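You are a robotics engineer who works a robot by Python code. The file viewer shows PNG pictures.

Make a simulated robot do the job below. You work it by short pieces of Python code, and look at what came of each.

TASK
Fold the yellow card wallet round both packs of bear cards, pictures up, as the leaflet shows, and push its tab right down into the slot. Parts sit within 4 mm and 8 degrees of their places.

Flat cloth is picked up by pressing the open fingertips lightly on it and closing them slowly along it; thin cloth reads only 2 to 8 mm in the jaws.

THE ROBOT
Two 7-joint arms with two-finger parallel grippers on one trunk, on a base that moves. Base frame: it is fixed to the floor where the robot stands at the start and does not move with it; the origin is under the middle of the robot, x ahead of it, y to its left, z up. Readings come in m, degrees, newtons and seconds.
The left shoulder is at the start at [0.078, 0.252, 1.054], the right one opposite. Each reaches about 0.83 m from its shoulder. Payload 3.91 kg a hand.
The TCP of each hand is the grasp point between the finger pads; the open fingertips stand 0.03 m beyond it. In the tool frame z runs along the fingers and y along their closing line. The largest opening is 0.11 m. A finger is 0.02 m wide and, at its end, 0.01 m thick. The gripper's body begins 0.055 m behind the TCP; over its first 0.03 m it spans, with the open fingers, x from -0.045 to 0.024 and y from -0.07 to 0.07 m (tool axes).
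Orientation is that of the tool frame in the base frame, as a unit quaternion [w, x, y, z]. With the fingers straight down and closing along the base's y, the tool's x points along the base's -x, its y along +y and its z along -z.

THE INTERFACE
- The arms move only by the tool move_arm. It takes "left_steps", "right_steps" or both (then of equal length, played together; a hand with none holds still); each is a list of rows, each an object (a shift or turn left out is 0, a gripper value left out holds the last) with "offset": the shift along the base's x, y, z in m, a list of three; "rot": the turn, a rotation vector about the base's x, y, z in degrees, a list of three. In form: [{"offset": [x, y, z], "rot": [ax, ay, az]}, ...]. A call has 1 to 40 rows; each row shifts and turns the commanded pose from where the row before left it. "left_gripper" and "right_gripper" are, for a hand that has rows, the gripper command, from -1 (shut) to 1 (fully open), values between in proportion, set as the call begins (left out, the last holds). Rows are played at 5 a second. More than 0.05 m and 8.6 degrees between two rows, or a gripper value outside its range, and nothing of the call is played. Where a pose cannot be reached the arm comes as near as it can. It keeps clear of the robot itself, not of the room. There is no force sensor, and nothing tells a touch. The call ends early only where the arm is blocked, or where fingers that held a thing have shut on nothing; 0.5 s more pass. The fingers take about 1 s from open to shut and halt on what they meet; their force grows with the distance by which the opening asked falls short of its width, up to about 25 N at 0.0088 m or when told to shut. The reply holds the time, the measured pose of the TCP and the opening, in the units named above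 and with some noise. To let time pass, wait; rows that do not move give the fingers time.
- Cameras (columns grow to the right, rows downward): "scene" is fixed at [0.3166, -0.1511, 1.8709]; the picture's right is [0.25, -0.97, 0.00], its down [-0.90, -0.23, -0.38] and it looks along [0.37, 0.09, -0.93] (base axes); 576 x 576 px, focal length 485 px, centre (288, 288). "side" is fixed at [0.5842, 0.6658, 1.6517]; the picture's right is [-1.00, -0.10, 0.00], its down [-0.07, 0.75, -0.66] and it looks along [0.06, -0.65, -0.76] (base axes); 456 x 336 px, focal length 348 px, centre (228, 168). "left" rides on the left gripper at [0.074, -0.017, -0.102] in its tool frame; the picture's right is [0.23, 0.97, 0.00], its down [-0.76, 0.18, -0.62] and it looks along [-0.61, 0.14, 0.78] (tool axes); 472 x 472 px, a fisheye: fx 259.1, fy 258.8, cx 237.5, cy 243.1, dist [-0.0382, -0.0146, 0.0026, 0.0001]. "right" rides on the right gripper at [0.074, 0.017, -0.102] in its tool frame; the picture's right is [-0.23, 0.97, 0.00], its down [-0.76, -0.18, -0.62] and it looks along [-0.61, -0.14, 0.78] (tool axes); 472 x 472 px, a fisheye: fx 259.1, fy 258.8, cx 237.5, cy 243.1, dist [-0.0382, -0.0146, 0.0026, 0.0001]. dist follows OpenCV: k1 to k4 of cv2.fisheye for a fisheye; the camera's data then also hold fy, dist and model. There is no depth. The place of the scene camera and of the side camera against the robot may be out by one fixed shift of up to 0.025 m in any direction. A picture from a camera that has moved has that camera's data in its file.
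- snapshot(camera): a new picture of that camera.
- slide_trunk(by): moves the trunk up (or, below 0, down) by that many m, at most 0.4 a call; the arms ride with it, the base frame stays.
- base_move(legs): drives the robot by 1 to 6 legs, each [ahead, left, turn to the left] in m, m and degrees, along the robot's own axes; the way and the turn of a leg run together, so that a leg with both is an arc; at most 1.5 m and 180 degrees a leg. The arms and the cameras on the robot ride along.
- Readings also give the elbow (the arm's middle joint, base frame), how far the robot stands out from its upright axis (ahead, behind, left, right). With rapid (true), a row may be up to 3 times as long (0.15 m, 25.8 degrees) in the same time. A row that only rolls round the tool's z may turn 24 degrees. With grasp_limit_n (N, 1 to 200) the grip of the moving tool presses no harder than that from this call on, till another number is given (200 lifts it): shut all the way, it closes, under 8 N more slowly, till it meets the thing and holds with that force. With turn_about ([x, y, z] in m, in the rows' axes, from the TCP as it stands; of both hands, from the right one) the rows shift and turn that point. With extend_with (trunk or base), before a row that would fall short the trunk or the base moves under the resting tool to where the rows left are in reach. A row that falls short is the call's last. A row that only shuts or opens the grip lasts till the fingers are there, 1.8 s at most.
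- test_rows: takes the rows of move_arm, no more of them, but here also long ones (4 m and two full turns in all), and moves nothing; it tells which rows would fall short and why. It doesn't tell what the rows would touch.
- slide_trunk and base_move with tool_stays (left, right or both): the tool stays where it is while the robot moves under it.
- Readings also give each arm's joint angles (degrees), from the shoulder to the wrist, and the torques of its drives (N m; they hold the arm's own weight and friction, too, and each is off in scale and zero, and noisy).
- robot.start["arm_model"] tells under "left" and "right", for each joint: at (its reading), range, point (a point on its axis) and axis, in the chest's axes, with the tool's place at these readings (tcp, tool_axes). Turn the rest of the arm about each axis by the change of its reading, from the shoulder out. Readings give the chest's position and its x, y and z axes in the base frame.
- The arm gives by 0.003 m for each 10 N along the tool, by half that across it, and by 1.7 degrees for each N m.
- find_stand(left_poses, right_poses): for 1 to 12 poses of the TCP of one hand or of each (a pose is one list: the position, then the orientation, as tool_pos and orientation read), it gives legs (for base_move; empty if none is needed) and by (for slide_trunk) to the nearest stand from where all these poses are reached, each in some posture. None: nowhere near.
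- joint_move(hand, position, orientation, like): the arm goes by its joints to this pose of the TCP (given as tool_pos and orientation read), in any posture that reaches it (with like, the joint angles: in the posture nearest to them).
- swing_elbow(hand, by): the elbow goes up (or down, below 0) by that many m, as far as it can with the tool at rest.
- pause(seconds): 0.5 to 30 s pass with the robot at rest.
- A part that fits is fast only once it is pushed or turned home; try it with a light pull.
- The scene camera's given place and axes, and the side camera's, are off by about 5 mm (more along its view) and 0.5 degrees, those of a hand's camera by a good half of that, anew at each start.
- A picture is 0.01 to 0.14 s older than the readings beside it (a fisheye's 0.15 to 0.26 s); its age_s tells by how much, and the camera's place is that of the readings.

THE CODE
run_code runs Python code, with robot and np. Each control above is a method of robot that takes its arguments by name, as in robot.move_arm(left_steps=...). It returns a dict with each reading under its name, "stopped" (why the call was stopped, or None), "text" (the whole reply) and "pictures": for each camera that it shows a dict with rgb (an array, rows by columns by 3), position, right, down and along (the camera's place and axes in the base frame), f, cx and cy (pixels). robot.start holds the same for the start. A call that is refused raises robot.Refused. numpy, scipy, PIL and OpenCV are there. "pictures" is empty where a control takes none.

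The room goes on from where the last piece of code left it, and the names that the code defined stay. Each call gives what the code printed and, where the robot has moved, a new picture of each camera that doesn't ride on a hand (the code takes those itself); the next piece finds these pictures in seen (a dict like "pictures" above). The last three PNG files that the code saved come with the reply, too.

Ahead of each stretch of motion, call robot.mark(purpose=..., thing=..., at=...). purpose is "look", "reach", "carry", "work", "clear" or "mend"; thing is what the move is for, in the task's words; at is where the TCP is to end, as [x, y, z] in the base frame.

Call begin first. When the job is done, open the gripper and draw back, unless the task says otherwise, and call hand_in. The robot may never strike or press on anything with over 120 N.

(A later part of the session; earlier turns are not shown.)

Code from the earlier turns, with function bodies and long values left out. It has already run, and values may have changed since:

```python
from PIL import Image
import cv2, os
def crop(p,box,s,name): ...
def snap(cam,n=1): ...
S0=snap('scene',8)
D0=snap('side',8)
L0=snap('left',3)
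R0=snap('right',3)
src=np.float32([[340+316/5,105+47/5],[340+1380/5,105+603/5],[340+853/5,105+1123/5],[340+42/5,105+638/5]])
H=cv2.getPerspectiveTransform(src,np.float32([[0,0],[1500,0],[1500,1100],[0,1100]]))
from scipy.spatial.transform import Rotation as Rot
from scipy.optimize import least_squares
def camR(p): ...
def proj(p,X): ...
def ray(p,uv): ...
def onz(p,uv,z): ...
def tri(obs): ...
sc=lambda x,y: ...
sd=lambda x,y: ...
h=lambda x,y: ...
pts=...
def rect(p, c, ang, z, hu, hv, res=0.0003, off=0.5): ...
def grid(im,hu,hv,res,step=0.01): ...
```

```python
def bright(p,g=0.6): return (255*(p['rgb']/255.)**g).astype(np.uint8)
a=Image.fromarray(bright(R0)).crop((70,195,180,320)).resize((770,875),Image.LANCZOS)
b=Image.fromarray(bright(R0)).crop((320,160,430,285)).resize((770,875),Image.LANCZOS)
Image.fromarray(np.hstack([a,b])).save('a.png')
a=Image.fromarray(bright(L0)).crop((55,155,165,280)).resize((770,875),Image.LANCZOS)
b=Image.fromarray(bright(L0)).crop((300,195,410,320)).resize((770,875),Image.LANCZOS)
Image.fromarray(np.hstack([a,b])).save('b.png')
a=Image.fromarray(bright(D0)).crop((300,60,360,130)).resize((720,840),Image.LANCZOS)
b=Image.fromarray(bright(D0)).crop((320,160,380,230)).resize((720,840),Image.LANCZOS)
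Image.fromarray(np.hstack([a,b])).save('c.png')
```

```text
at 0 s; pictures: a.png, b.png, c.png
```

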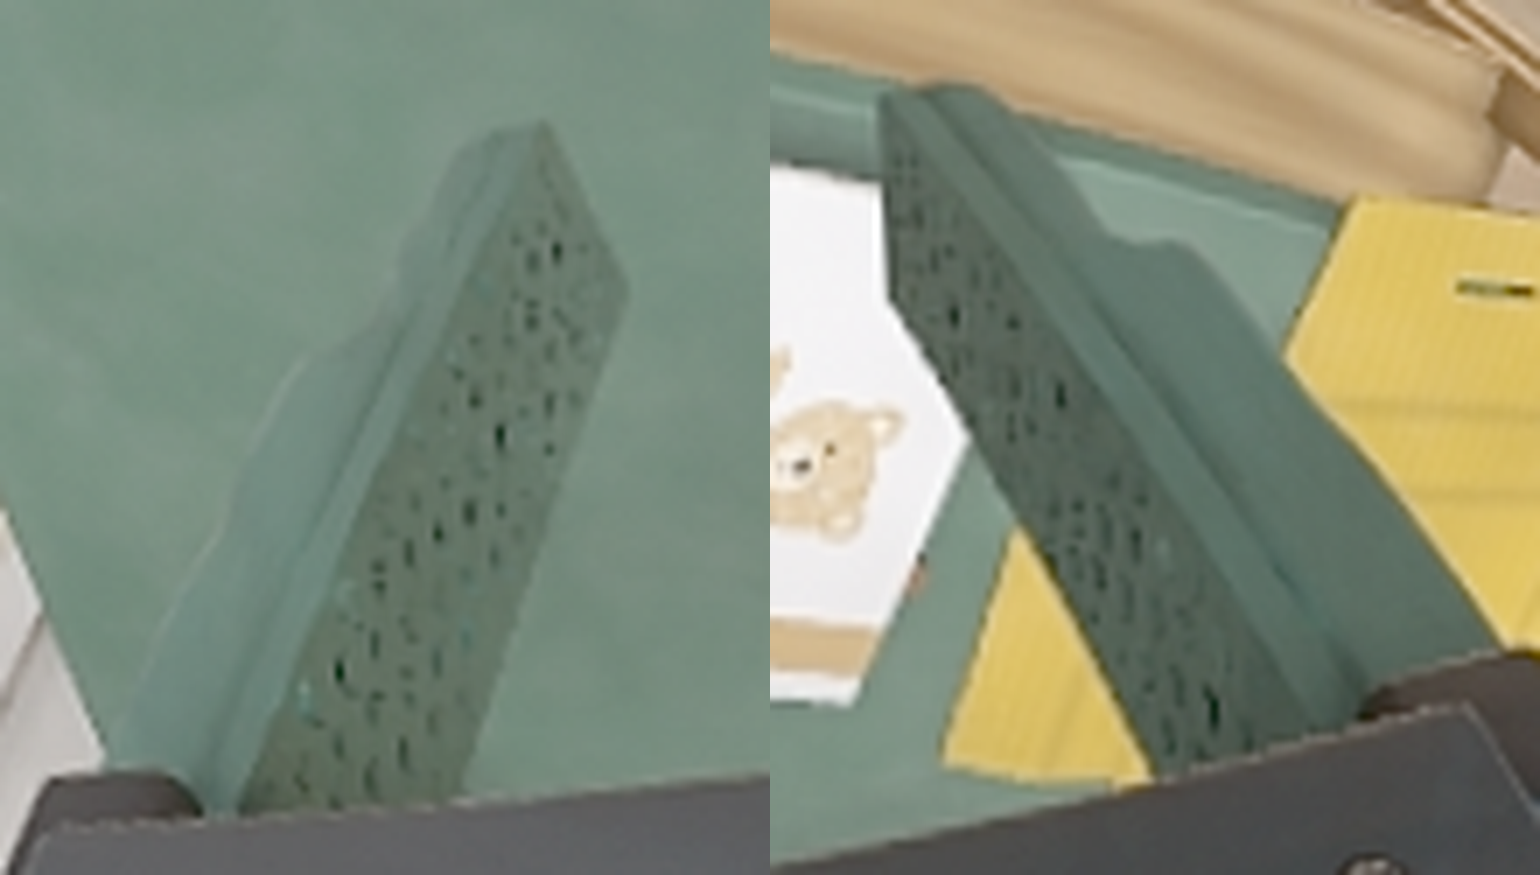

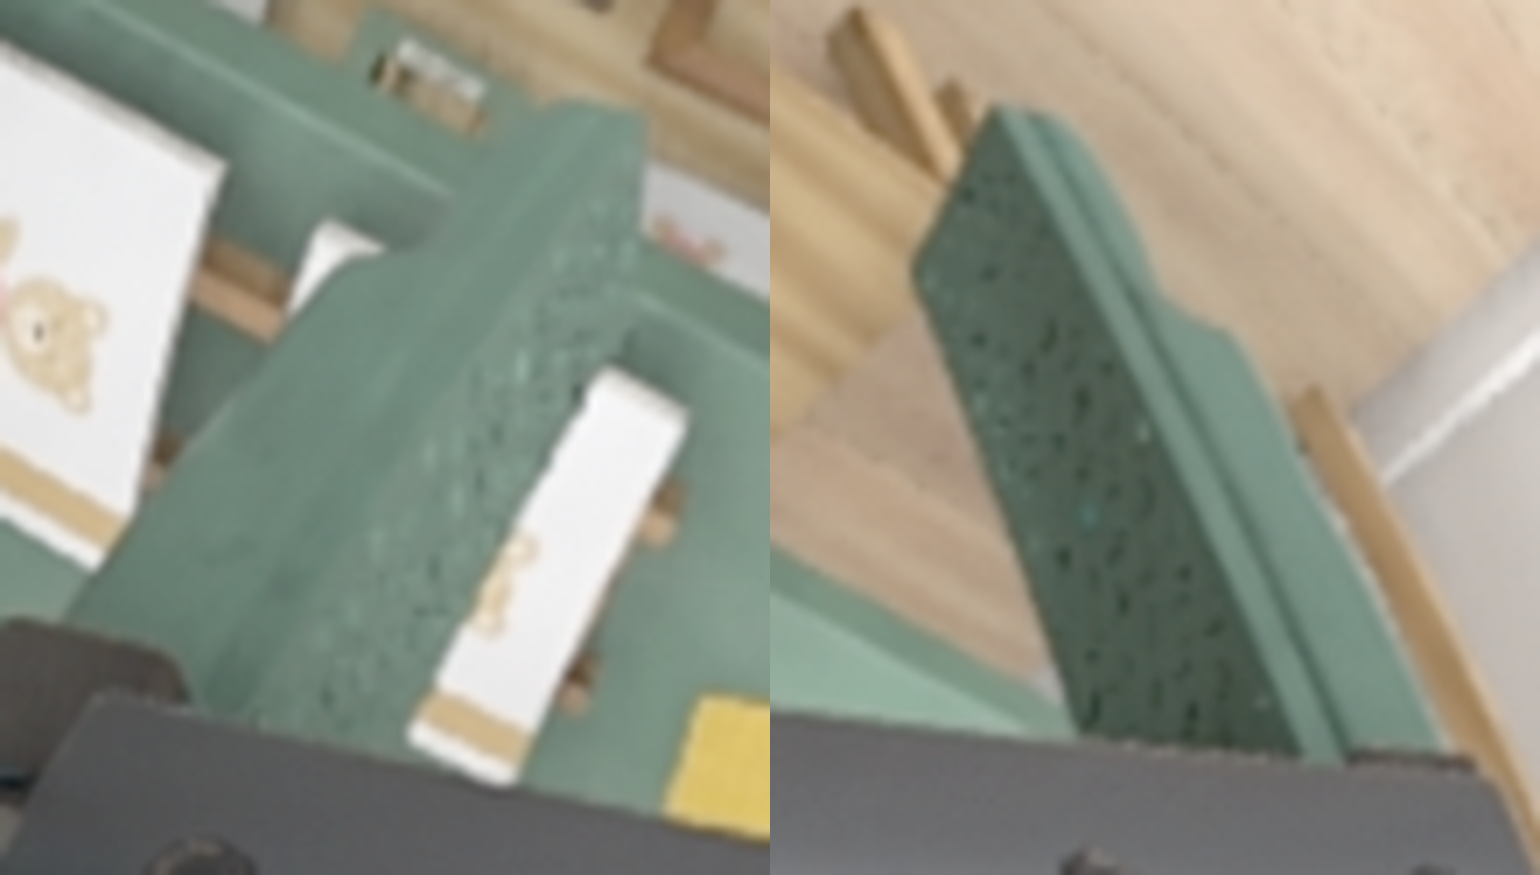

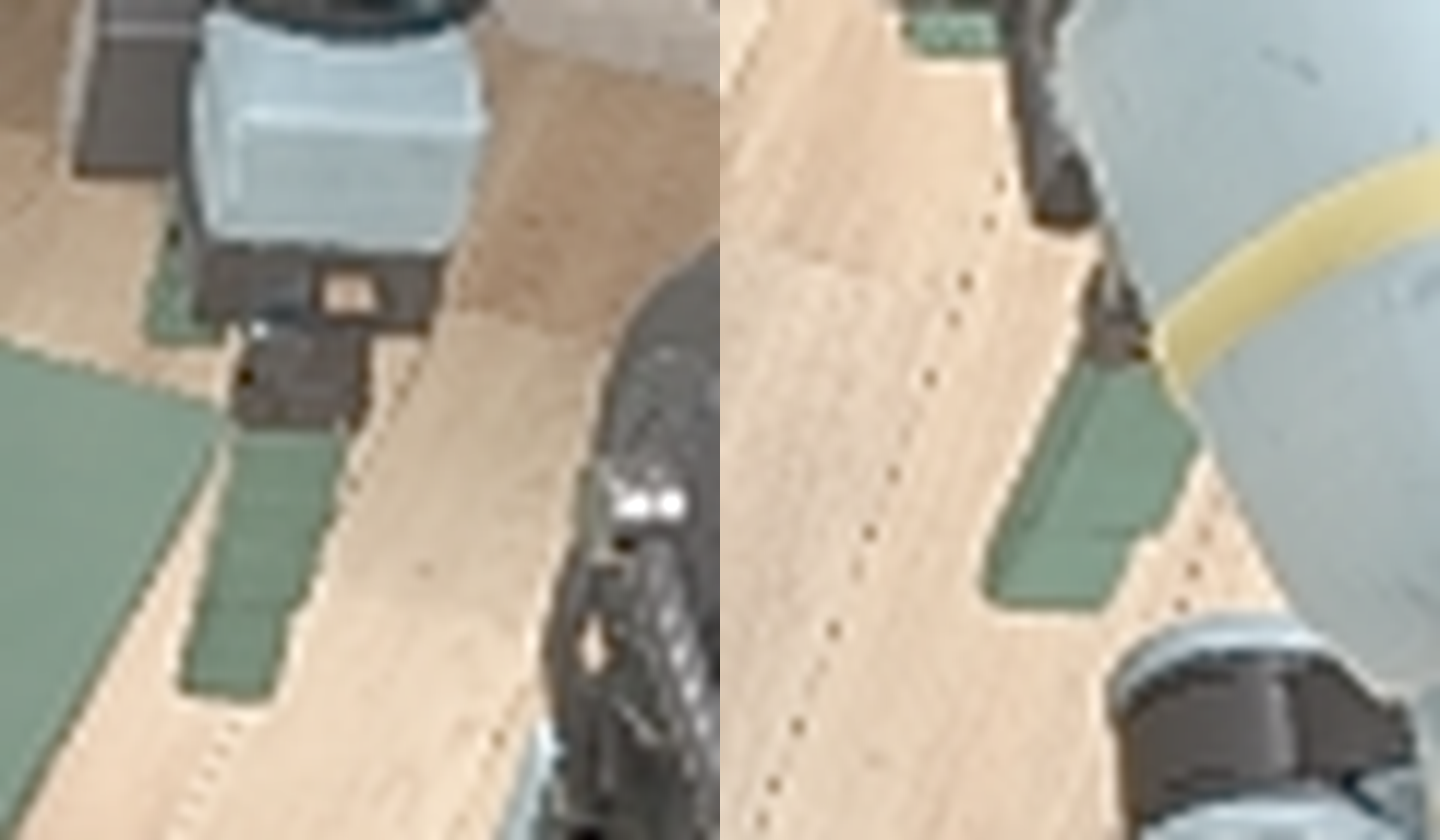

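```python
def qR(q): return Rot.from_quat([q[1],q[2],q[3],q[0]]).as_matrix()
def Rq(R): q=Rot.from_matrix(R).as_quat(); return [q[3],q[0],q[1],q[2]]
r=robot.snapshot(camera='right'); print(r.keys()); print(r['text'])
for i in range(3):
    r=robot.snapshot(camera='right'); p=r['pictures']['right']; print(r.get('right_tool_pos'),r.get('right_orientation'),p['position'],p['along'],p['right'])
st=robot.start
for hand,p,lst in [('right',R0,[((70+545/7,195+120/7),-.055),((70+630/7,195+290/7),-.055),((320+(878-770)/7,160+95/7),.055),((320+(888-770)/7,160+298/7),.055),((320+(1152-770)/7,160+772/7),.055),((70+463/7,195+795/7),-.055)]),
                   ('left',L0,[((55+648/7,155+122/7),-.055),((55+638/7,155+325/7),-.055),((300+(998-770)/7,195+103/7),.055),((300+(910-770)/7,195+270/7),.055),((300+(1077-770)/7,195+735/7),.055)])]:
    T=np.array(st[hand+'_tool_pos']); R=qR(st[hand+'_orientation'])
    print(hand,R.T@(p['position']-T)); print(camR(p)@R)
    for uv,y in lst:
        o,d=ray(p,(uv[0]-.5,uv[1]-.5)); o=R.T@(o-T); d=R.T@d
        print(o+d*(y-o[1])/d[1])
```

```text
dict_keys(['stopped', 'text', 'taken', 'pictures'])
taken
None None [ 0.3512 -0.0653  1.1892] [ 0.6061 -0.1412 -0.7827] [ 0.2267  0.974  -0.0002]
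None None [ 0.3512 -0.0653  1.1892] [ 0.6061 -0.1412 -0.7827] [ 0.2267  0.974  -0.0002]
None None [ 0.3512 -0.0653  1.1892] [ 0.6061 -0.1412 -0.7827] [ 0.2267  0.974  -0.0002]
right [ 0.0728  0.0162 -0.1023]
[[-0.2267  0.974   0.0017]
 [-0.7611 -0.1761 -0.6243]
 [-0.6077 -0.1428  0.7812]]
[ 0.0091 -0.055   0.026 ]
[-0.0103 -0.055   0.0265]
[0.0129 0.055  0.0193]
[-0.0051  0.055   0.0187]
[-0.0049  0.055  -0.036 ]
[-0.0113 -0.055  -0.031 ]
left [ 0.0753 -0.0163 -0.1017]
[[ 0.2265  0.9741 -0.003 ]
 [-0.7621  0.1752 -0.6233]
 [-0.6067  0.1435  0.7819]]
[ 0.0101 -0.055   0.0341]
[-0.0103 -0.055   0.0345]
[0.016  0.055  0.0228]
[-0.0029  0.055   0.0239]
[-0.0038  0.055  -0.0289]
at 0 s; pictures: none, as the robot has not moved
```

```python
from scipy.ndimage import map_coordinates, gaussian_filter1d
def orth(M): U,_,V=np.linalg.svd(M); return U@V
MR={'right':orth(np.array([[-0.2266,0.974,0],[-0.7616,-0.1772,-0.6235],[-0.6072,-0.1413,0.7818]])),
    'left':orth(np.array([[0.2266,0.974,0],[-0.7616,0.1772,-0.6235],[-0.6072,0.1413,0.7818]]))}
MP={'right':np.array([0.074,0.017,-0.102]),'left':np.array([0.074,-0.017,-0.102])}
def toolpose(p,cam):
    R=orth(camR(p)).T@MR[cam]; return np.array(p['position'])-R@MP[cam],R
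for p,c in((S0,'scene'),(D0,'side'),(L0,'left'),(R0,'right')): p['cam']=c
print(toolpose(R0,'right'),toolpose(L0,'left'))
def snap(cam,n=3):
    acc=[]
    for i in range(n):
        p=robot.snapshot(camera=cam)['pictures'][cam]; acc.append(p['rgb'].astype(np.float32))
    p=dict(p); p['flt']=np.mean(acc,0); p['rgb']=np.clip(p['flt']+.5,0,255).astype(np.uint8); p['cam']=cam
    return p
# ---- parameters with priors
PAR={};PRI={}
def addp(k,v,s): PAR[k]=np.array(v,float).copy(); PRI[k]=(np.array(v,float).copy(),np.broadcast_to(np.array(s,float),np.shape(v)).copy())
d2r=np.pi/180
addp('shift',[0,0,0],.014)
for c in('scene','side'): addp(c,np.zeros(6),[.004,.004,.007,.4*d2r,.4*d2r,.4*d2r])
for c in('left','right'): addp(c,np.zeros(6),[.0025,.0025,.004,.25*d2r,.25*d2r,.25*d2r])
addp('fing',[.01,.03],[.0005,.0005])
addp('blank',[.74,.22,-12.3*d2r],[.05,.05,.2]); addp('zb',[.826],[.03])
addp('bd',np.array([56.5,77,55.5,105,145.5,43.5,87.5,153.5,65,89.5,136,70,161.5,16,176,12])/1000,.002)
addp('p1',[.61,.012,-21*d2r],[.05,.05,.2]); addp('p2',[.562,-.115,-21*d2r],[.05,.05,.2]); addp('zp',[.849],[.03]); addp('pd',[.073,.052],[.002,.002])
def cal(p,Q=None):
    Q=Q or PAR; q=dict(p); e=Q[p['cam']]; R=orth(camR(p))
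    if p.get('id') in Q: e=e+Q[p['id']]
    q['position']=np.array(p['position'])+e[:3]@R+(Q['shift'] if p['cam'] in('scene','side') else 0)
    R=Rot.from_rotvec(e[3:]).as_matrix()@R; q['right'],q['down'],q['along']=R
    if p['cam'] in('left','right'): q['cx']=p['cx']+.5; q['cy']=p['cy']+.5
    return q
def place(pose,z,uv):
    uv=np.atleast_2d(uv); c,s=np.cos(pose[2]),np.sin(pose[2])
    return np.c_[pose[0]+c*uv[:,0]-s*uv[:,1],pose[1]+s*uv[:,0]+c*uv[:,1],np.full(len(uv),z)]
def blankpoly(Q):
    bu,bv,wu,w1,w2,fu,f1,f2,fv,b1,lu,lv,b2,tv,b3,tv2=Q['bd']
    h=[(-f2,fv),(-f1,bv),(-wu,bv),(-wu,w1),(-fu,w2),(fu,w2),(wu,w1),(wu,bv),(b1,bv),(lu,lv),(b2,tv),(b3,tv2)]
    return np.array(h+[(u,-v) for u,v in h[::-1]])
def packpoly(Q): a,b=Q['pd']; return np.array([(-a,b),(a,b),(a,-b),(-a,-b)])
OBJ={'blank':lambda Q:place(Q['blank'],Q['zb'][0],blankpoly(Q)),
     'p1':lambda Q:place(Q['p1'],Q['zp'][0],packpoly(Q)),'p2':lambda Q:place(Q['p2'],Q['zp'][0],packpoly(Q))}
PTS=[];EDG=[];FIN=[]
idx={'frontL':('blank',0),'frontR':('blank',23),'RflapN':('blank',19),'RflapF':('blank',18),'LflapN':('blank',4),'LflapF':('blank',5),'lidL':('blank',9),'lidR':('blank',14),
'p1FL':('p1',1),'p1FR':('p1',2),'p1NL':('p1',0),'p2FL':('p2',1),'p2FR':('p2',2)}
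for k,o in pts.items():
    for p,uv in o: PTS.append((p,idx[k][0],idx[k][1],np.array(uv),1.0))
FIN=[(R0,1,-.055,(70+545/7,195+120/7)),(R0,-1,-.055,(70+630/7,195+290/7)),(R0,1,.055,(320+108/7,160+95/7)),(R0,-1,.055,(320+118/7,160+298/7)),
     (L0,1,-.055,(55+648/7,155+122/7)),(L0,1,.055,(300+228/7,195+103/7)),(L0,-1,.055,(300+140/7,195+270/7))]
EXTRA=[]
def resid(Q,parts=False):
    C={}
    def cc(p):
        if id(p) not in C: C[id(p)]=cal(p,Q)
        return C[id(p)]
    O={k:f(Q) for k,f in OBJ.items()}; out={'pri':[],'pts':[],'fin':[],'edg':[],'ex':[]}
    for k in Q: out['pri'].append((Q[k]-PRI[k][0])/PRI[k][1])
    for p,o,i,uv,s in PTS: out['pts'].append((proj(cc(p),O[o][i])[0]-uv)/s)
    for p,sx,y,uv in FIN:
        T,R=toolpose(p,p['cam']); p2={k:v for k,v in p.items() if k!='id'}
        out['fin'].append((proj(cal(p2,Q),T+R@[sx*Q['fing'][0],y,Q['fing'][1]])[0]-uv)/.4)
    for p,o,i,t,uv,n,s in EDG:
        A=O[o][i];B=O[o][(i+1)%len(O[o])]
        out['edg'].append(((proj(cc(p),A+t[:,None]*(B-A))-uv)*n).sum(1)/s)
    for f in EXTRA: out['ex'].append(np.atleast_1d(f(Q)))
    if parts: return out
    return np.concatenate([np.concatenate(v) for v in out.values() if v])
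def solve(keys=None):
    keys=keys or list(PAR); n=np.cumsum([0]+[len(PAR[k]) for k in keys])
    def un(x):
        Q=dict(PAR)
        for j,k in enumerate(keys): Q[k]=x[n[j]:n[j+1]]
        return Q
    r=least_squares(lambda x:resid(un(x)),np.concatenate([PAR[k] for k in keys]),x_scale=np.concatenate([np.minimum(PRI[k][1],.005) for k in keys]),loss='soft_l1',f_scale=2,max_nfev=25)
    PAR.update(un(r.x)); sd_=np.sqrt(np.diag(np.linalg.inv(r.jac.T@r.jac)))
    return {k:sd_[n[j]:n[j+1]] for j,k in enumerate(keys)}
def edges(p,o,which=None,rad=2.5,feat=None,thr=25):
    q=cal(p); V=OBJ[o](PAR); im=p['flt']; res=[]
    F=feat(im) if feat else ((im[...,0]-im[...,2]) if o.startswith('blank') else im[...,0])
    for i in (which if which is not None else range(len(V))):
        A=V[i];B=V[(i+1)%len(V)]; L=np.linalg.norm(np.diff(proj(q,[A,B]),axis=0))
        if L<7: continue
        t=np.linspace(2.5/L,1-2.5/L,max(3,int(L/1.5))); uv=proj(q,A+t[:,None]*(B-A)); tg=proj(q,A+(t[:,None]+.001)*(B-A))-uv
        tg/=np.linalg.norm(tg,axis=1)[:,None]; n=np.c_[tg[:,1],-tg[:,0]]
        outw=np.cross([0,0,1],B-A); ow=proj(q,A+t[:,None]*(B-A)+outw*.01)-uv; n*=np.sign((n*ow).sum(1))[:,None]
        s=np.arange(-rad-1.5,rad+1.5+1e-6,.1); Pp=uv[:,None]+s[None,:,None]*n[:,None]-.5
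        pr=map_coordinates(F,[Pp[...,1],Pp[...,0]],order=1,mode='nearest'); g=-gaussian_filter1d(pr,5,axis=1,order=1)*10
        j=g[:,15:-15].argmax(1)+15; gm=g[np.arange(len(t)),j]; off=s[j]
        inn=np.stack([map_coordinates(im[...,c],[(uv+(off-2)[:,None]*n-.5)[:,1],(uv+(off-2)[:,None]*n-.5)[:,0]],order=1) for c in range(3)],1)
        ok=(gm>thr)&(np.abs(off)<rad-.05)&(inn[:,0]>130)
        if ok.sum()<max(3,.25*len(t)): continue
        for it in range(3):
            cf=np.polyfit(t[ok],off[ok],1) if it else [0,np.median(off[ok])]
            ok2=ok&(np.abs(off-np.polyval(cf,t))<(.5 if it else 1.2))
            if ok2.sum()<3: break
            ok=ok2
        cf=np.polyfit(t[ok],off[ok],1); ii=np.where(ok)[0]; ii=ii[[len(ii)//6,-1-len(ii)//6]]
        res.append((p,o,i,t[ii],uv[ii]+np.polyval(cf,t[ii])[:,None]*n[ii],n[ii],.25 if ok.sum()>10 else .4))
    return res
def overlay(p,objs,box,s,name=None,E=None):
    im=np.array(Image.fromarray(p['rgb']).crop(box).resize((int((box[2]-box[0])*s),int((box[3]-box[1])*s)),Image.LANCZOS)); q=cal(p)
    for o in objs:
        V=OBJ[o](PAR) if isinstance(o,str) else np.array(o)
        for i in range(len(V)):
            t=np.linspace(0,1,14)[:,None]; uv=(proj(q,V[i]+t*(V[(i+1)%len(V)]-V[i]))-box[:2])*s-.5
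            cv2.polylines(im,[np.int32(np.clip(uv,-5000,5000)*16)],False,(255,0,0),1,cv2.LINE_AA,4)
    for e in (E or []):
        if e[0] is p:
            for uv in e[4]: cv2.circle(im,tuple(int(a) for a in (uv-box[:2])*s),3,(0,0,255),-1)
    if name: Image.fromarray(im).save(name)
    return im
solve()
for p in(S0,D0):
    EDG+=edges(p,'blank')
EDG+=edges(S0,'p1',[0,1,2,3])+edges(S0,'p2',[0,1])+edges(D0,'p1',[1,2,3])+edges(D0,'p2',[1,2,3])
EDG+=edges(R0,'p2',[0,1,2])+edges(R0,'p1',[1,2])+edges(R0,'blank',[0,23,22,3,4,18])+edges(L0,'blank',[0,23,22,21,20,19])+edges(L0,'p2',[1,2])
PTS=[(a,b,c,d,3.) for a,b,c,d,e in PTS]
sg=solve()
for k in PAR: print(k,PAR[k]*1000,'+-',np.round(sg[k]*1000,1))
print(np.std(np.concatenate(resid(PAR,True)['edg'])))
overlay(R0,['blank','p1','p2'],(180,140,472,300),5,'a.png',EDG); overlay(L0,['blank','p1','p2'],(20,140,300,310),5,'b.png',EDG); overlay(D0,['blank','p1','p2'],(100,110,320,310),5,'c.png',EDG)
```

```text
(array([ 0.4251, -0.0823,  1.0871]), array([[-1.    ,  0.0001, -0.0014],
       [ 0.0001,  1.    ,  0.0001],
       [ 0.0014,  0.0001, -1.    ]])) (array([0.3888, 0.1894, 1.0872]), array([[-1.    , -0.0018, -0.0008],
       [-0.0018,  1.    , -0.0011],
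       [ 0.0008, -0.0011, -1.    ]]))
shift [ -1.4343  -8.2765 -23.931 ] +- [4.  4.  5.1]
scene [-0.2036  0.8353  2.4528  7.0196  4.4564  0.1673] +- [3.6 3.4 4.7 2.7 3.7 2.2]
side [-0.3153 -0.2885  2.5948  4.0739  1.1904 -2.9092] +- [3.4 3.5 5.  3.  3.3 2.5]
left [-1.05   -0.4539  3.8726  4.7544  3.2705 -0.0427] +- [0.4 0.5 0.6 2.7 2.3 1.8]
right [-1.6356 -1.3588  6.3031 -0.1567  2.2822 -1.8852] +- [0.3 0.5 0.5 2.8 1.9 1.5]
fing [ 9.4113 29.823 ] +- [0.1 0.5]
blank [ 741.5838  218.2275 -218.2641] +- [1.9 1.  2.4]
zb [819.3965] +- [1.7]
bd [ 56.5     77.315   55.4998 105.5722 145.1942  43.5875  87.0902 153.0757  65.1818  89.5561 136.121   69.2808 163.5124  16.8788 176.1208  12.0002] +- [2.  0.4 0.3 1.2 0.5 0.4 1.5 0.7 0.4 1.7 0.8 0.6 1.2 1.9 0.9 2. ]
p1 [ 611.8879    9.3373 -367.3241] +- [1.5 0.6 4.3]
p2 [ 563.6003 -117.4632 -364.8959] +- [1.4 0.7 3.7]
zp [840.5272] +- [1.8]
pd [73.7382 52.352 ] +- [0.4 0.3]
0.2620499567594036
at 0 s; pictures: a.png, b.png, c.png
```

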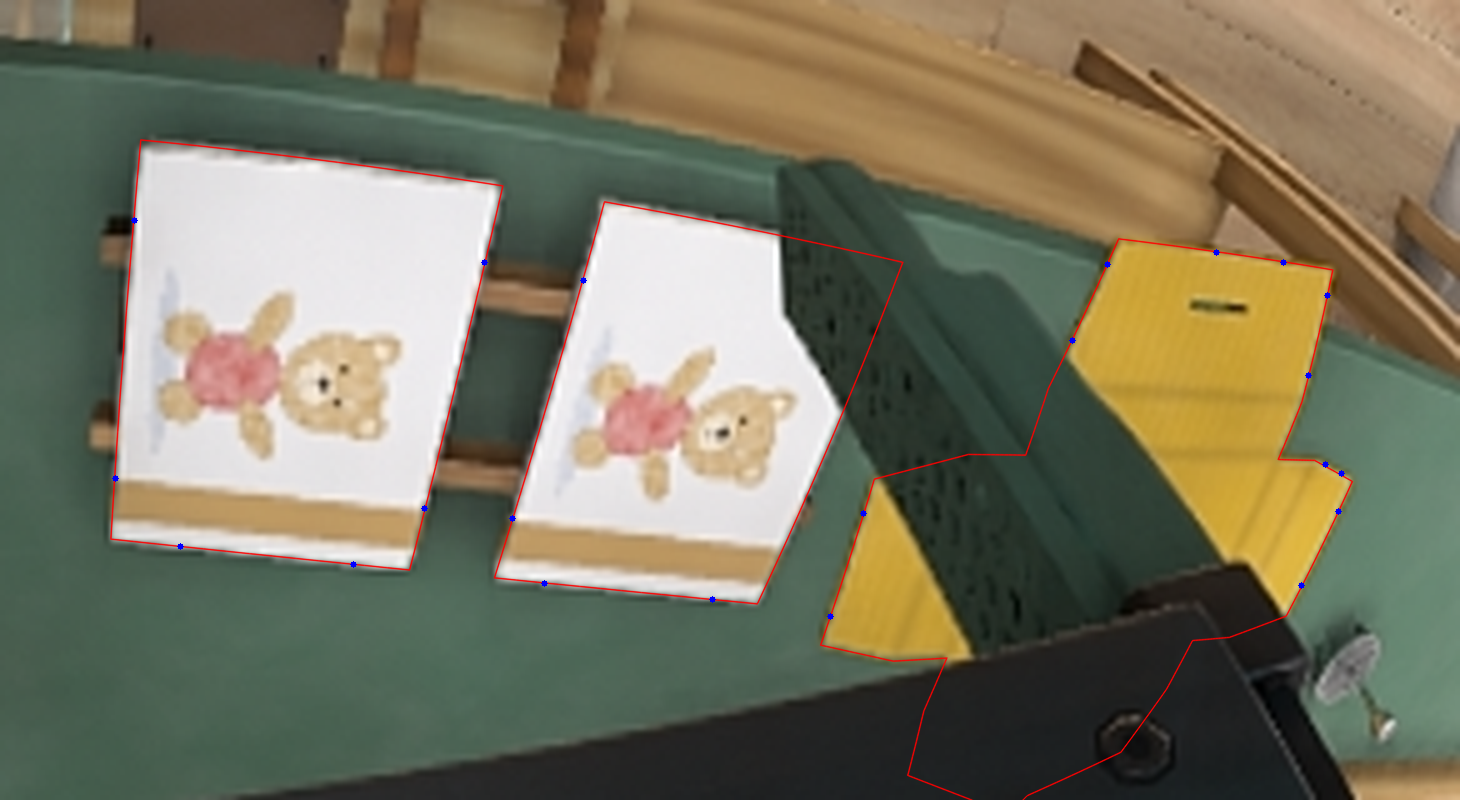

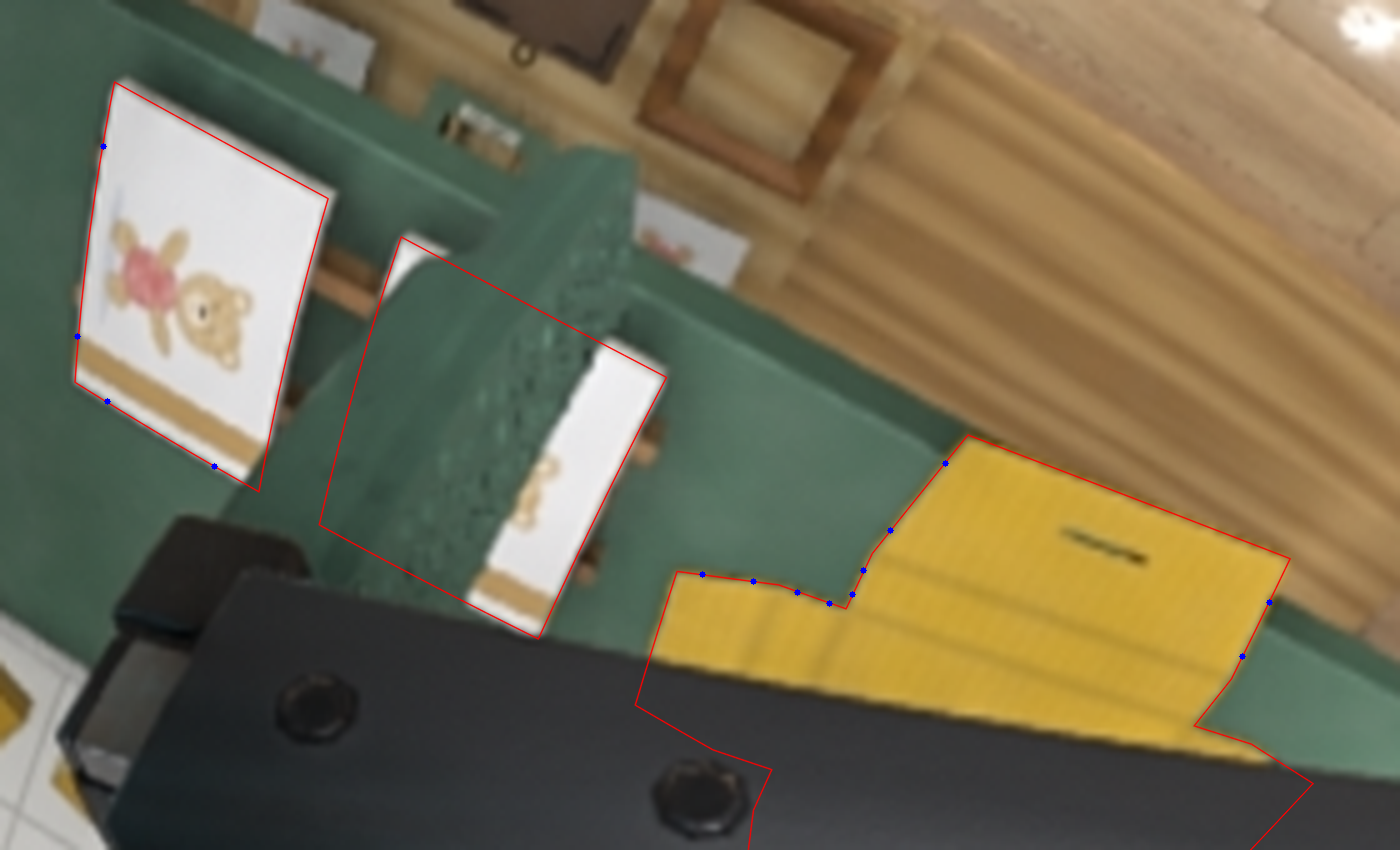

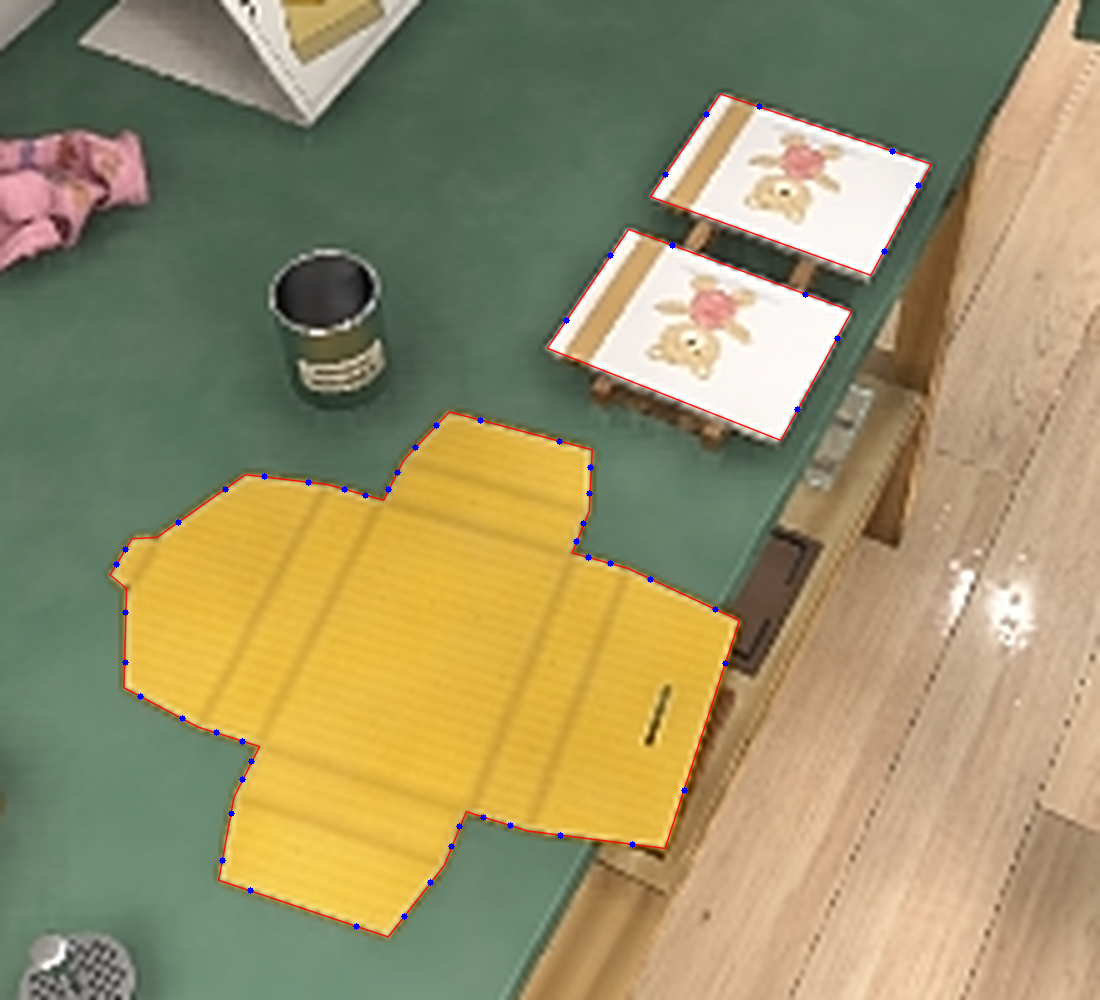

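```python
S,D,Lc,Rc=cal(S0),cal(D0),cal(L0),cal(R0)
def W2(X):
    b=PAR['blank']; c,s=np.cos(b[2]),np.sin(b[2]); d=np.array(X)-[b[0],b[1],0]
    return np.array([c*d[0]+s*d[1],-s*d[0]+c*d[1],d[2]-.818])
print('casters',onz(Rc,h(465,58),0.02),onz(Rc,h(585,38),0.02),onz(Lc,h(410,45),.02),onz(Lc,h(525,60),.02),onz(D,(343,272),.02),onz(D,(349,322),.02))
print(tri([(Rc,h(465,58)),(Lc,h(410,45)),(D,(343,272))]),tri([(Rc,h(585,38)),(Lc,h(525,60)),(D,(349,322))]))
print('knee',tri([(Rc,h(440,50)),(Lc,h(335,32))]),tri([(Rc,h(632,12)),(Lc,h(518,45))]))
e1=onz(D,sd(512,995),.818);e2=onz(D,sd(1055,0),.818); print('edge',e1,e2,np.degrees(np.arctan2(*(e1-e2)[:2])),W2(e1),W2(e2))
print('shelf',tri([(Rc,h(340,250)),(Lc,h(197,185))]),'leg',tri([(Rc,h(372,232)),(Lc,h(254,175))]))
can=tri([(S,sc(711,237)),(D,sd(326,291))]); print('can',can,W2(can[0]))
k=tri([(S,sc(58,30)),(D,sd(48,953))]); print('knob',k,W2(k[0]))
print('leaflet',W2(onz(S,(349,233),.818)),W2(onz(S,(510,329),.818)),W2(tri([(S,(403,114.5)),(D,(104,53))])[0]))
print('tray',W2(onz(S,(163,172),.85)))
def yawR(a): return Rot.from_euler('z',a,degrees=True).as_matrix()@np.diag([-1.,1,-1])
b=PAR['blank']; YAW=np.degrees(b[2])
def W(u,v,z=0): return place(PAR['blank'],.818+z,[u,v])[0]
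rp=[list(W(0,0,.03))+Rq(yawR(YAW-90)),[.5636,-.117,.865]+Rq(yawR(-21)),list(W(0,-.135,.03))+Rq(yawR(YAW+90)),list(W(.18,0,.03))+Rq(yawR(YAW))]
lp=[list(W(0,.135,.03))+Rq(yawR(YAW-90)),list(W(-.17,.04,.03))+Rq(yawR(YAW))]
print(robot.find_stand(left_poses=lp,right_poses=rp)['text'])
```

```text
casters [ 0.095  -0.1222  0.02  ] [0.0989 0.1118 0.02  ] [ 0.0969 -0.1082  0.02  ] [0.0989 0.1198 0.02  ] [ 0.1022 -0.1114  0.02  ] [0.1033 0.1211 0.02  ]
(array([ 0.0918, -0.1207, -0.0065]), [array([0.8, 0.3]), array([-1.3, -0.1]), array([0.6, 0.7])]) (array([0.0959, 0.1161, 0.0008]), [array([0.4, 0.2]), array([-0.7, -0. ]), array([0.4, 0.4])])
knee (array([ 0.1487, -0.134 ,  0.384 ]), [array([-0.4, -0.8]), array([-0. ,  0.9])]) (array([0.1492, 0.123 , 0.412 ]), [array([0.2, 0.4]), array([ 0. , -0.4])])
edge [0.6696 0.3896 0.818 ] [ 0.3828 -0.3375  0.818 ] 21.532770149783428 [-0.1073  0.1517  0.    ] [-0.23   -0.6202 -0.    ]
shelf (array([ 0.4114, -0.3925,  0.2609]), [array([-0.3, -0.6]), array([-0. ,  0.6])]) leg (array([ 0.4171, -0.4118, -0.0239]), [array([-0. , -0.1]), array([-0. ,  0.1])])
can (array([0.8205, 0.0435, 0.8924]), [array([-0.1,  0.2]), array([-0.2, -0.1])]) [ 0.1149 -0.1535  0.0744]
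knob (array([0.8624, 0.4117, 0.8807]), [array([-0.,  0.]), array([-0., -0.])]) [0.0761 0.215  0.0627]
leaflet [ 0.2236 -0.3367  0.    ] [ 0.165  -0.7506  0.    ] [ 0.3692 -0.3555  0.2664]
tray [0.1556 0.1346 0.032 ]
legs: [[0.375, 0.375, 0.0]]
by: 0.1
at 0 s; pictures: scene, side
```

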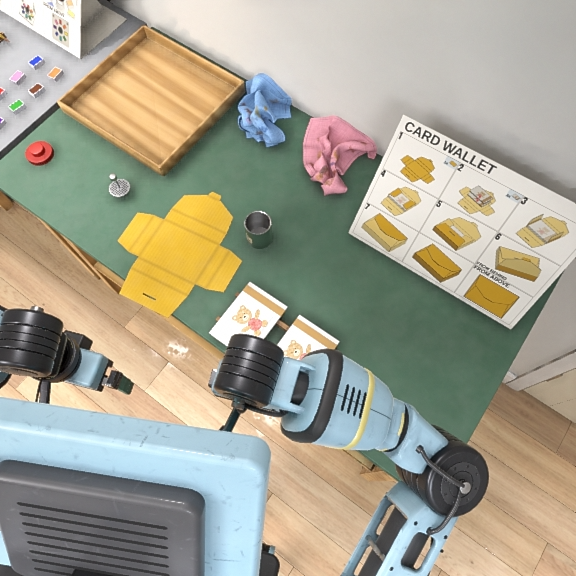

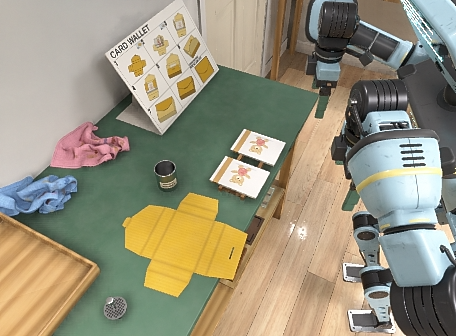

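```python
AM=robot.start['arm_model']
def fk(hand,q):
    m=AM[hand]; R=np.eye(3); t=np.zeros(3); P=[]
    for i in range(7):
        p=np.array(m['point'][i]); a=np.array(m['axis'][i]); a/=np.linalg.norm(a); P.append(R@p+t)
        Ri=Rot.from_rotvec(a*np.radians(q[i]-m['at'][i])).as_matrix(); t=t+R@(p-Ri@p); R=R@Ri
    return R@np.array(m['tcp'])+t,R@orth(np.array(m['tool_axes']).T),P
def ik(hand,T,R,cp,cR,q0=None,n=4):
    rg=np.array(AM[hand]['range']); Tl=cR.T@(T-cp); Rl=cR.T@R; best=None; mid=rg.mean(1); hw=(rg[:,1]-rg[:,0])/2
    for k in range(n):
        s=np.array(q0 if q0 is not None else AM[hand]['at'],float)
        if k: s[6]=[-110,0,110][k-1]; s[3]=80; s[5]*=.7
        def f(q):
            t,r,_=fk(hand,q); return np.r_[(t-Tl)*1000,Rot.from_matrix(r@Rl.T).as_rotvec()*300,((q-mid)/hw)**4*1.0]
        r=least_squares(f,np.clip(s,rg[:,0]+1,rg[:,1]-1),bounds=(rg[:,0],rg[:,1]),max_nfev=40)
        if best is None or r.cost<best.cost: best=r
    return np.round(best.x),round(float(np.linalg.norm(best.fun[:6])),1),cp+cR@fk(hand,best.x)[2][3]
def Rz(a): return Rot.from_euler('z',a,degrees=True).as_matrix()
def ori(yaw,lean=0,az=0,Y=None):
    # yaw about vertical in wallet frame; hand top leans by 'lean' toward azimuth az (0 far, 90 left)
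    ax=np.array([-np.sin(np.radians(az)),np.cos(np.radians(az)),0])
    return Rz(YAW if Y is None else Y)@Rot.from_rotvec(ax*np.radians(lean)).as_matrix()@yawR(yaw)
cp0=np.array(st['chest position']); cR0=np.array(st['chest axes']).T
tests=[('right','p2',np.array([.5636,-.117,.835]),ori(-188.5)),('right','place',W(0,0,0),ori(90)),('right','side',W(0,-.135,0),ori(90)),('right','tab',W(.185,0,0),ori(180)),('right','lid',W(0,0,.04),ori(180)),
('left','side',W(0,.135,0),ori(-90)),('left','side2',W(0,.06,0.02),ori(-90)),('left','front',W(-.15,.045,-.02),ori(-90,40,120)),('left','front2',W(-.04,.04,.03),ori(-90,40,120))]
for (u,v,hd,dz) in [(-.46,.08,0,0),(-.46,.08,0,.08),(-.48,.04,0,0)]:
    B=W(u,v); B[2]=dz; Rb=Rz(YAW+hd); print((u,v,hd,dz),B)
    for hand,nm,tip,R in tests:
        print('  ',hand,nm,*ik(hand,tip-R[:,2]*.03,R,B+Rb@cp0,Rb@cR0))
```

```text
(-0.46, 0.08, 0, 0) [0.3098 0.3959 0.    ]
   right p2 [ 79.  96. -48. 127. -88.  86.  41.] 0.0 [ 0.2653 -0.1936  1.0761]
   right place [ 136.   25. -108.  110.  -83.   74.  171.] 0.0 [ 0.606  -0.0477  1.1166]
   right side [126.  50. -97. 118. -90.  85. 158.] 0.0 [ 0.5129 -0.1477  1.064 ]
   right tab [125.  10. -98.  57. -84.  85.  46.] 0.0 [0.6508 0.0332 1.0629]
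   right lid [132.  27. -97. 109. -83.  85.  81.] 0.0 [ 0.6029 -0.0565  1.1022]
   left side [127.  23. -98. 107.  92. -83.  -6.] 0.0 [0.7732 0.6565 1.0741]
   left side2 [129.  10. -97.  97.  96. -84.  -4.] 0.0 [0.7709 0.5835 1.0881]
   left front [ 71.  21. -71. 144.  29. -92.   5.] 9.3 [0.6638 0.6701 0.8089]
   left front2 [108.  29. -83. 131.  53. -68.  14.] 0.0 [0.7593 0.6933 0.978 ]
(-0.46, 0.08, 0, 0.08) [0.3098 0.3959 0.08  ]
   right p2 [ 69.  93. -53. 125. -98.  75.  42.] 0.0 [ 0.2776 -0.1966  1.1396]
   right place [ 106.   27.  -87.  107. -105.   90.  170.] 0.0 [ 0.5954 -0.0535  1.0475]
   right side [ 108.   49.  -89.  115. -103.   85.  157.] 0.0 [ 0.5095 -0.1436  1.0735]
   right tab [116.   9. -96.  53. -91.  80.  45.] 0.0 [0.6505 0.0415 1.091 ]
   right lid [ 123.   27. -100.  109.  -93.   81.   82.] 0.0 [ 0.608  -0.0553  1.1294]
   left side [117.  22. -99. 104.  82. -80.  -7.] 0.0 [0.7719 0.6532 1.0953]
   left side2 [119.  10. -99.  96.  86. -81.  -4.] 0.0 [0.7714 0.5806 1.1097]
   left front [ 72.  29. -85. 138.  18. -76.   9.] 0.0 [0.6591 0.7141 0.8967]
   left front2 [ 94.  29. -85. 127.  41. -65.   9.] 0.0 [0.733  0.7015 0.9902]
(-0.48, 0.04, 0, 0) [0.2816 0.3612 0.    ]
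   right p2 [108.  87. -74. 128. -90.  91.  49.] 0.0 [ 0.2783 -0.2348  1.0496]
   right place [ 134.   18. -106.  101.  -82.   76.  170.] 0.0 [ 0.5998 -0.0465  1.1095]
   right side [127.  42. -98. 112. -89.  84. 160.] 0.0 [ 0.5219 -0.1543  1.0704]
   right tab [123.  -1. -96.  39. -85.  87.  40.] 0.0 [0.6362 0.0632 1.054 ]
   right lid [132.  20. -97. 101. -82.  84.  80.] 0.0 [ 0.5973 -0.0534  1.1041]
   left side [127.  29. -98. 107.  92. -84. -13.] 0.0 [0.7403 0.6553 1.0713]
   left side2 [129.  16. -97.  98.  95. -84.  -9.] 0.0 [0.7454 0.5839 1.0869]
   left front [ 63.  26. -58. 144.  34. -91.  -7.] 18.4 [0.604  0.6728 0.7924]
   left front2 [105.  37. -80. 131.  57. -65.   5.] 0.0 [0.7176 0.7026 0.9746]
at 0 s; pictures: none, as the robot has not moved
```

```python
wl=[onz(Lc,h(*a),0) for a in[(850,565),(940,480),(1030,365)]]; print('wall',wl)
B=W(-.46,.10); th=YAW
d=(Rz(-th/2)@[B[0],B[1],0])[:2]/np.sinc(np.radians(th/2)/np.pi); print(B,d)
assert min(w[1] for w in wl)>1.1
robot.mark(purpose='reach',thing='packs of bear cards',at=[0.612,0.009,0.865])
last=robot.base_move(legs=[[float(d[0]),float(d[1]),float(th)]]); print(last['text'])
```

```text
wall [array([1.1233, 1.4295, 0.    ]), array([0.7347, 1.5878, 0.    ]), array([0.2306, 1.7488, 0.    ])]
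[0.3142 0.4155 0.818 ] [0.2676 0.4481]
clock: 4.5
left_tool_pos: [0.7398, 0.5016, 1.0861]
left_orientation: [0.0, 0.115, 0.993, -0.001]
left_gripper_width: 0.11
left_joint angles: [143.7, 44.2, -72.2, 116.7, 119.7, -110.5, 80.6]
left_joint torques: [16.01, -2.71, 6.35, -2.84, -0.01, 0.06, 0.06]
left_elbow: [0.7301, 0.7849, 1.154]
right_tool_pos: [0.7121, 0.2304, 1.0863]
right_orientation: [0.0, 0.116, 0.993, 0.0]
right_gripper_width: 0.1101
right_joint angles: [135.6, 22.5, -65.3, 103.1, -70.0, 115.2, -92.2]
right_joint torques: [16.76, 0.16, 6.32, -0.96, -0.12, -0.05, 0.07]
right_elbow: [0.6103, -0.024, 1.1352]
trunk travel left (down, up): [-0.316, 0.198]
robot x, y, heading: [0.32, 0.4043, -13.4]
stands out: [0.478, 0.313, 0.535, 0.424]
chest position: [0.377, 0.3913, 1.0653]
chest axes: [[0.8186, -0.193, -0.5409], [0.2295, 0.9733, 0.0001], [0.5265, -0.1242, 0.8411]]
at 5 s; pictures: scene, side
```

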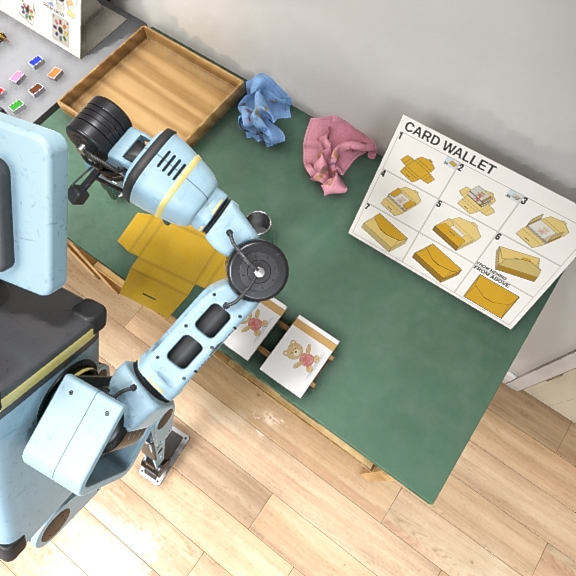

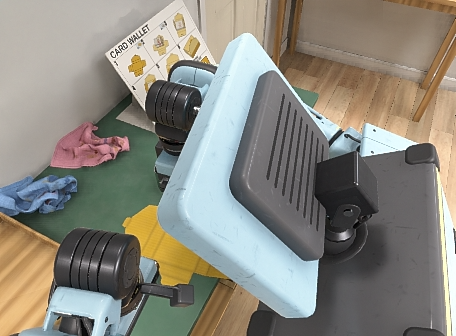

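```python
R1=snap('right');L1=snap('left');S1=snap('scene',4)
print(toolpose(R1,'right'),toolpose(L1,'left'))
overlay(R1,['blank','p1','p2'],(0,60,472,340),3.2,'a.png'); overlay(L1,['blank','p1','p2'],(0,60,472,340),3.2,'b.png')
```

```text
(array([0.7145, 0.2291, 1.0875]), array([[-0.9734,  0.2291, -0.0003],
       [ 0.229 ,  0.9734,  0.0013],
       [ 0.0006,  0.0012, -1.    ]])) (array([0.7417, 0.5012, 1.0868]), array([[-0.9736,  0.2284, -0.0009],
       [ 0.2284,  0.9736, -0.0014],
       [ 0.0006, -0.0016, -1.    ]]))
at 5 s; pictures: a.png, b.png
```

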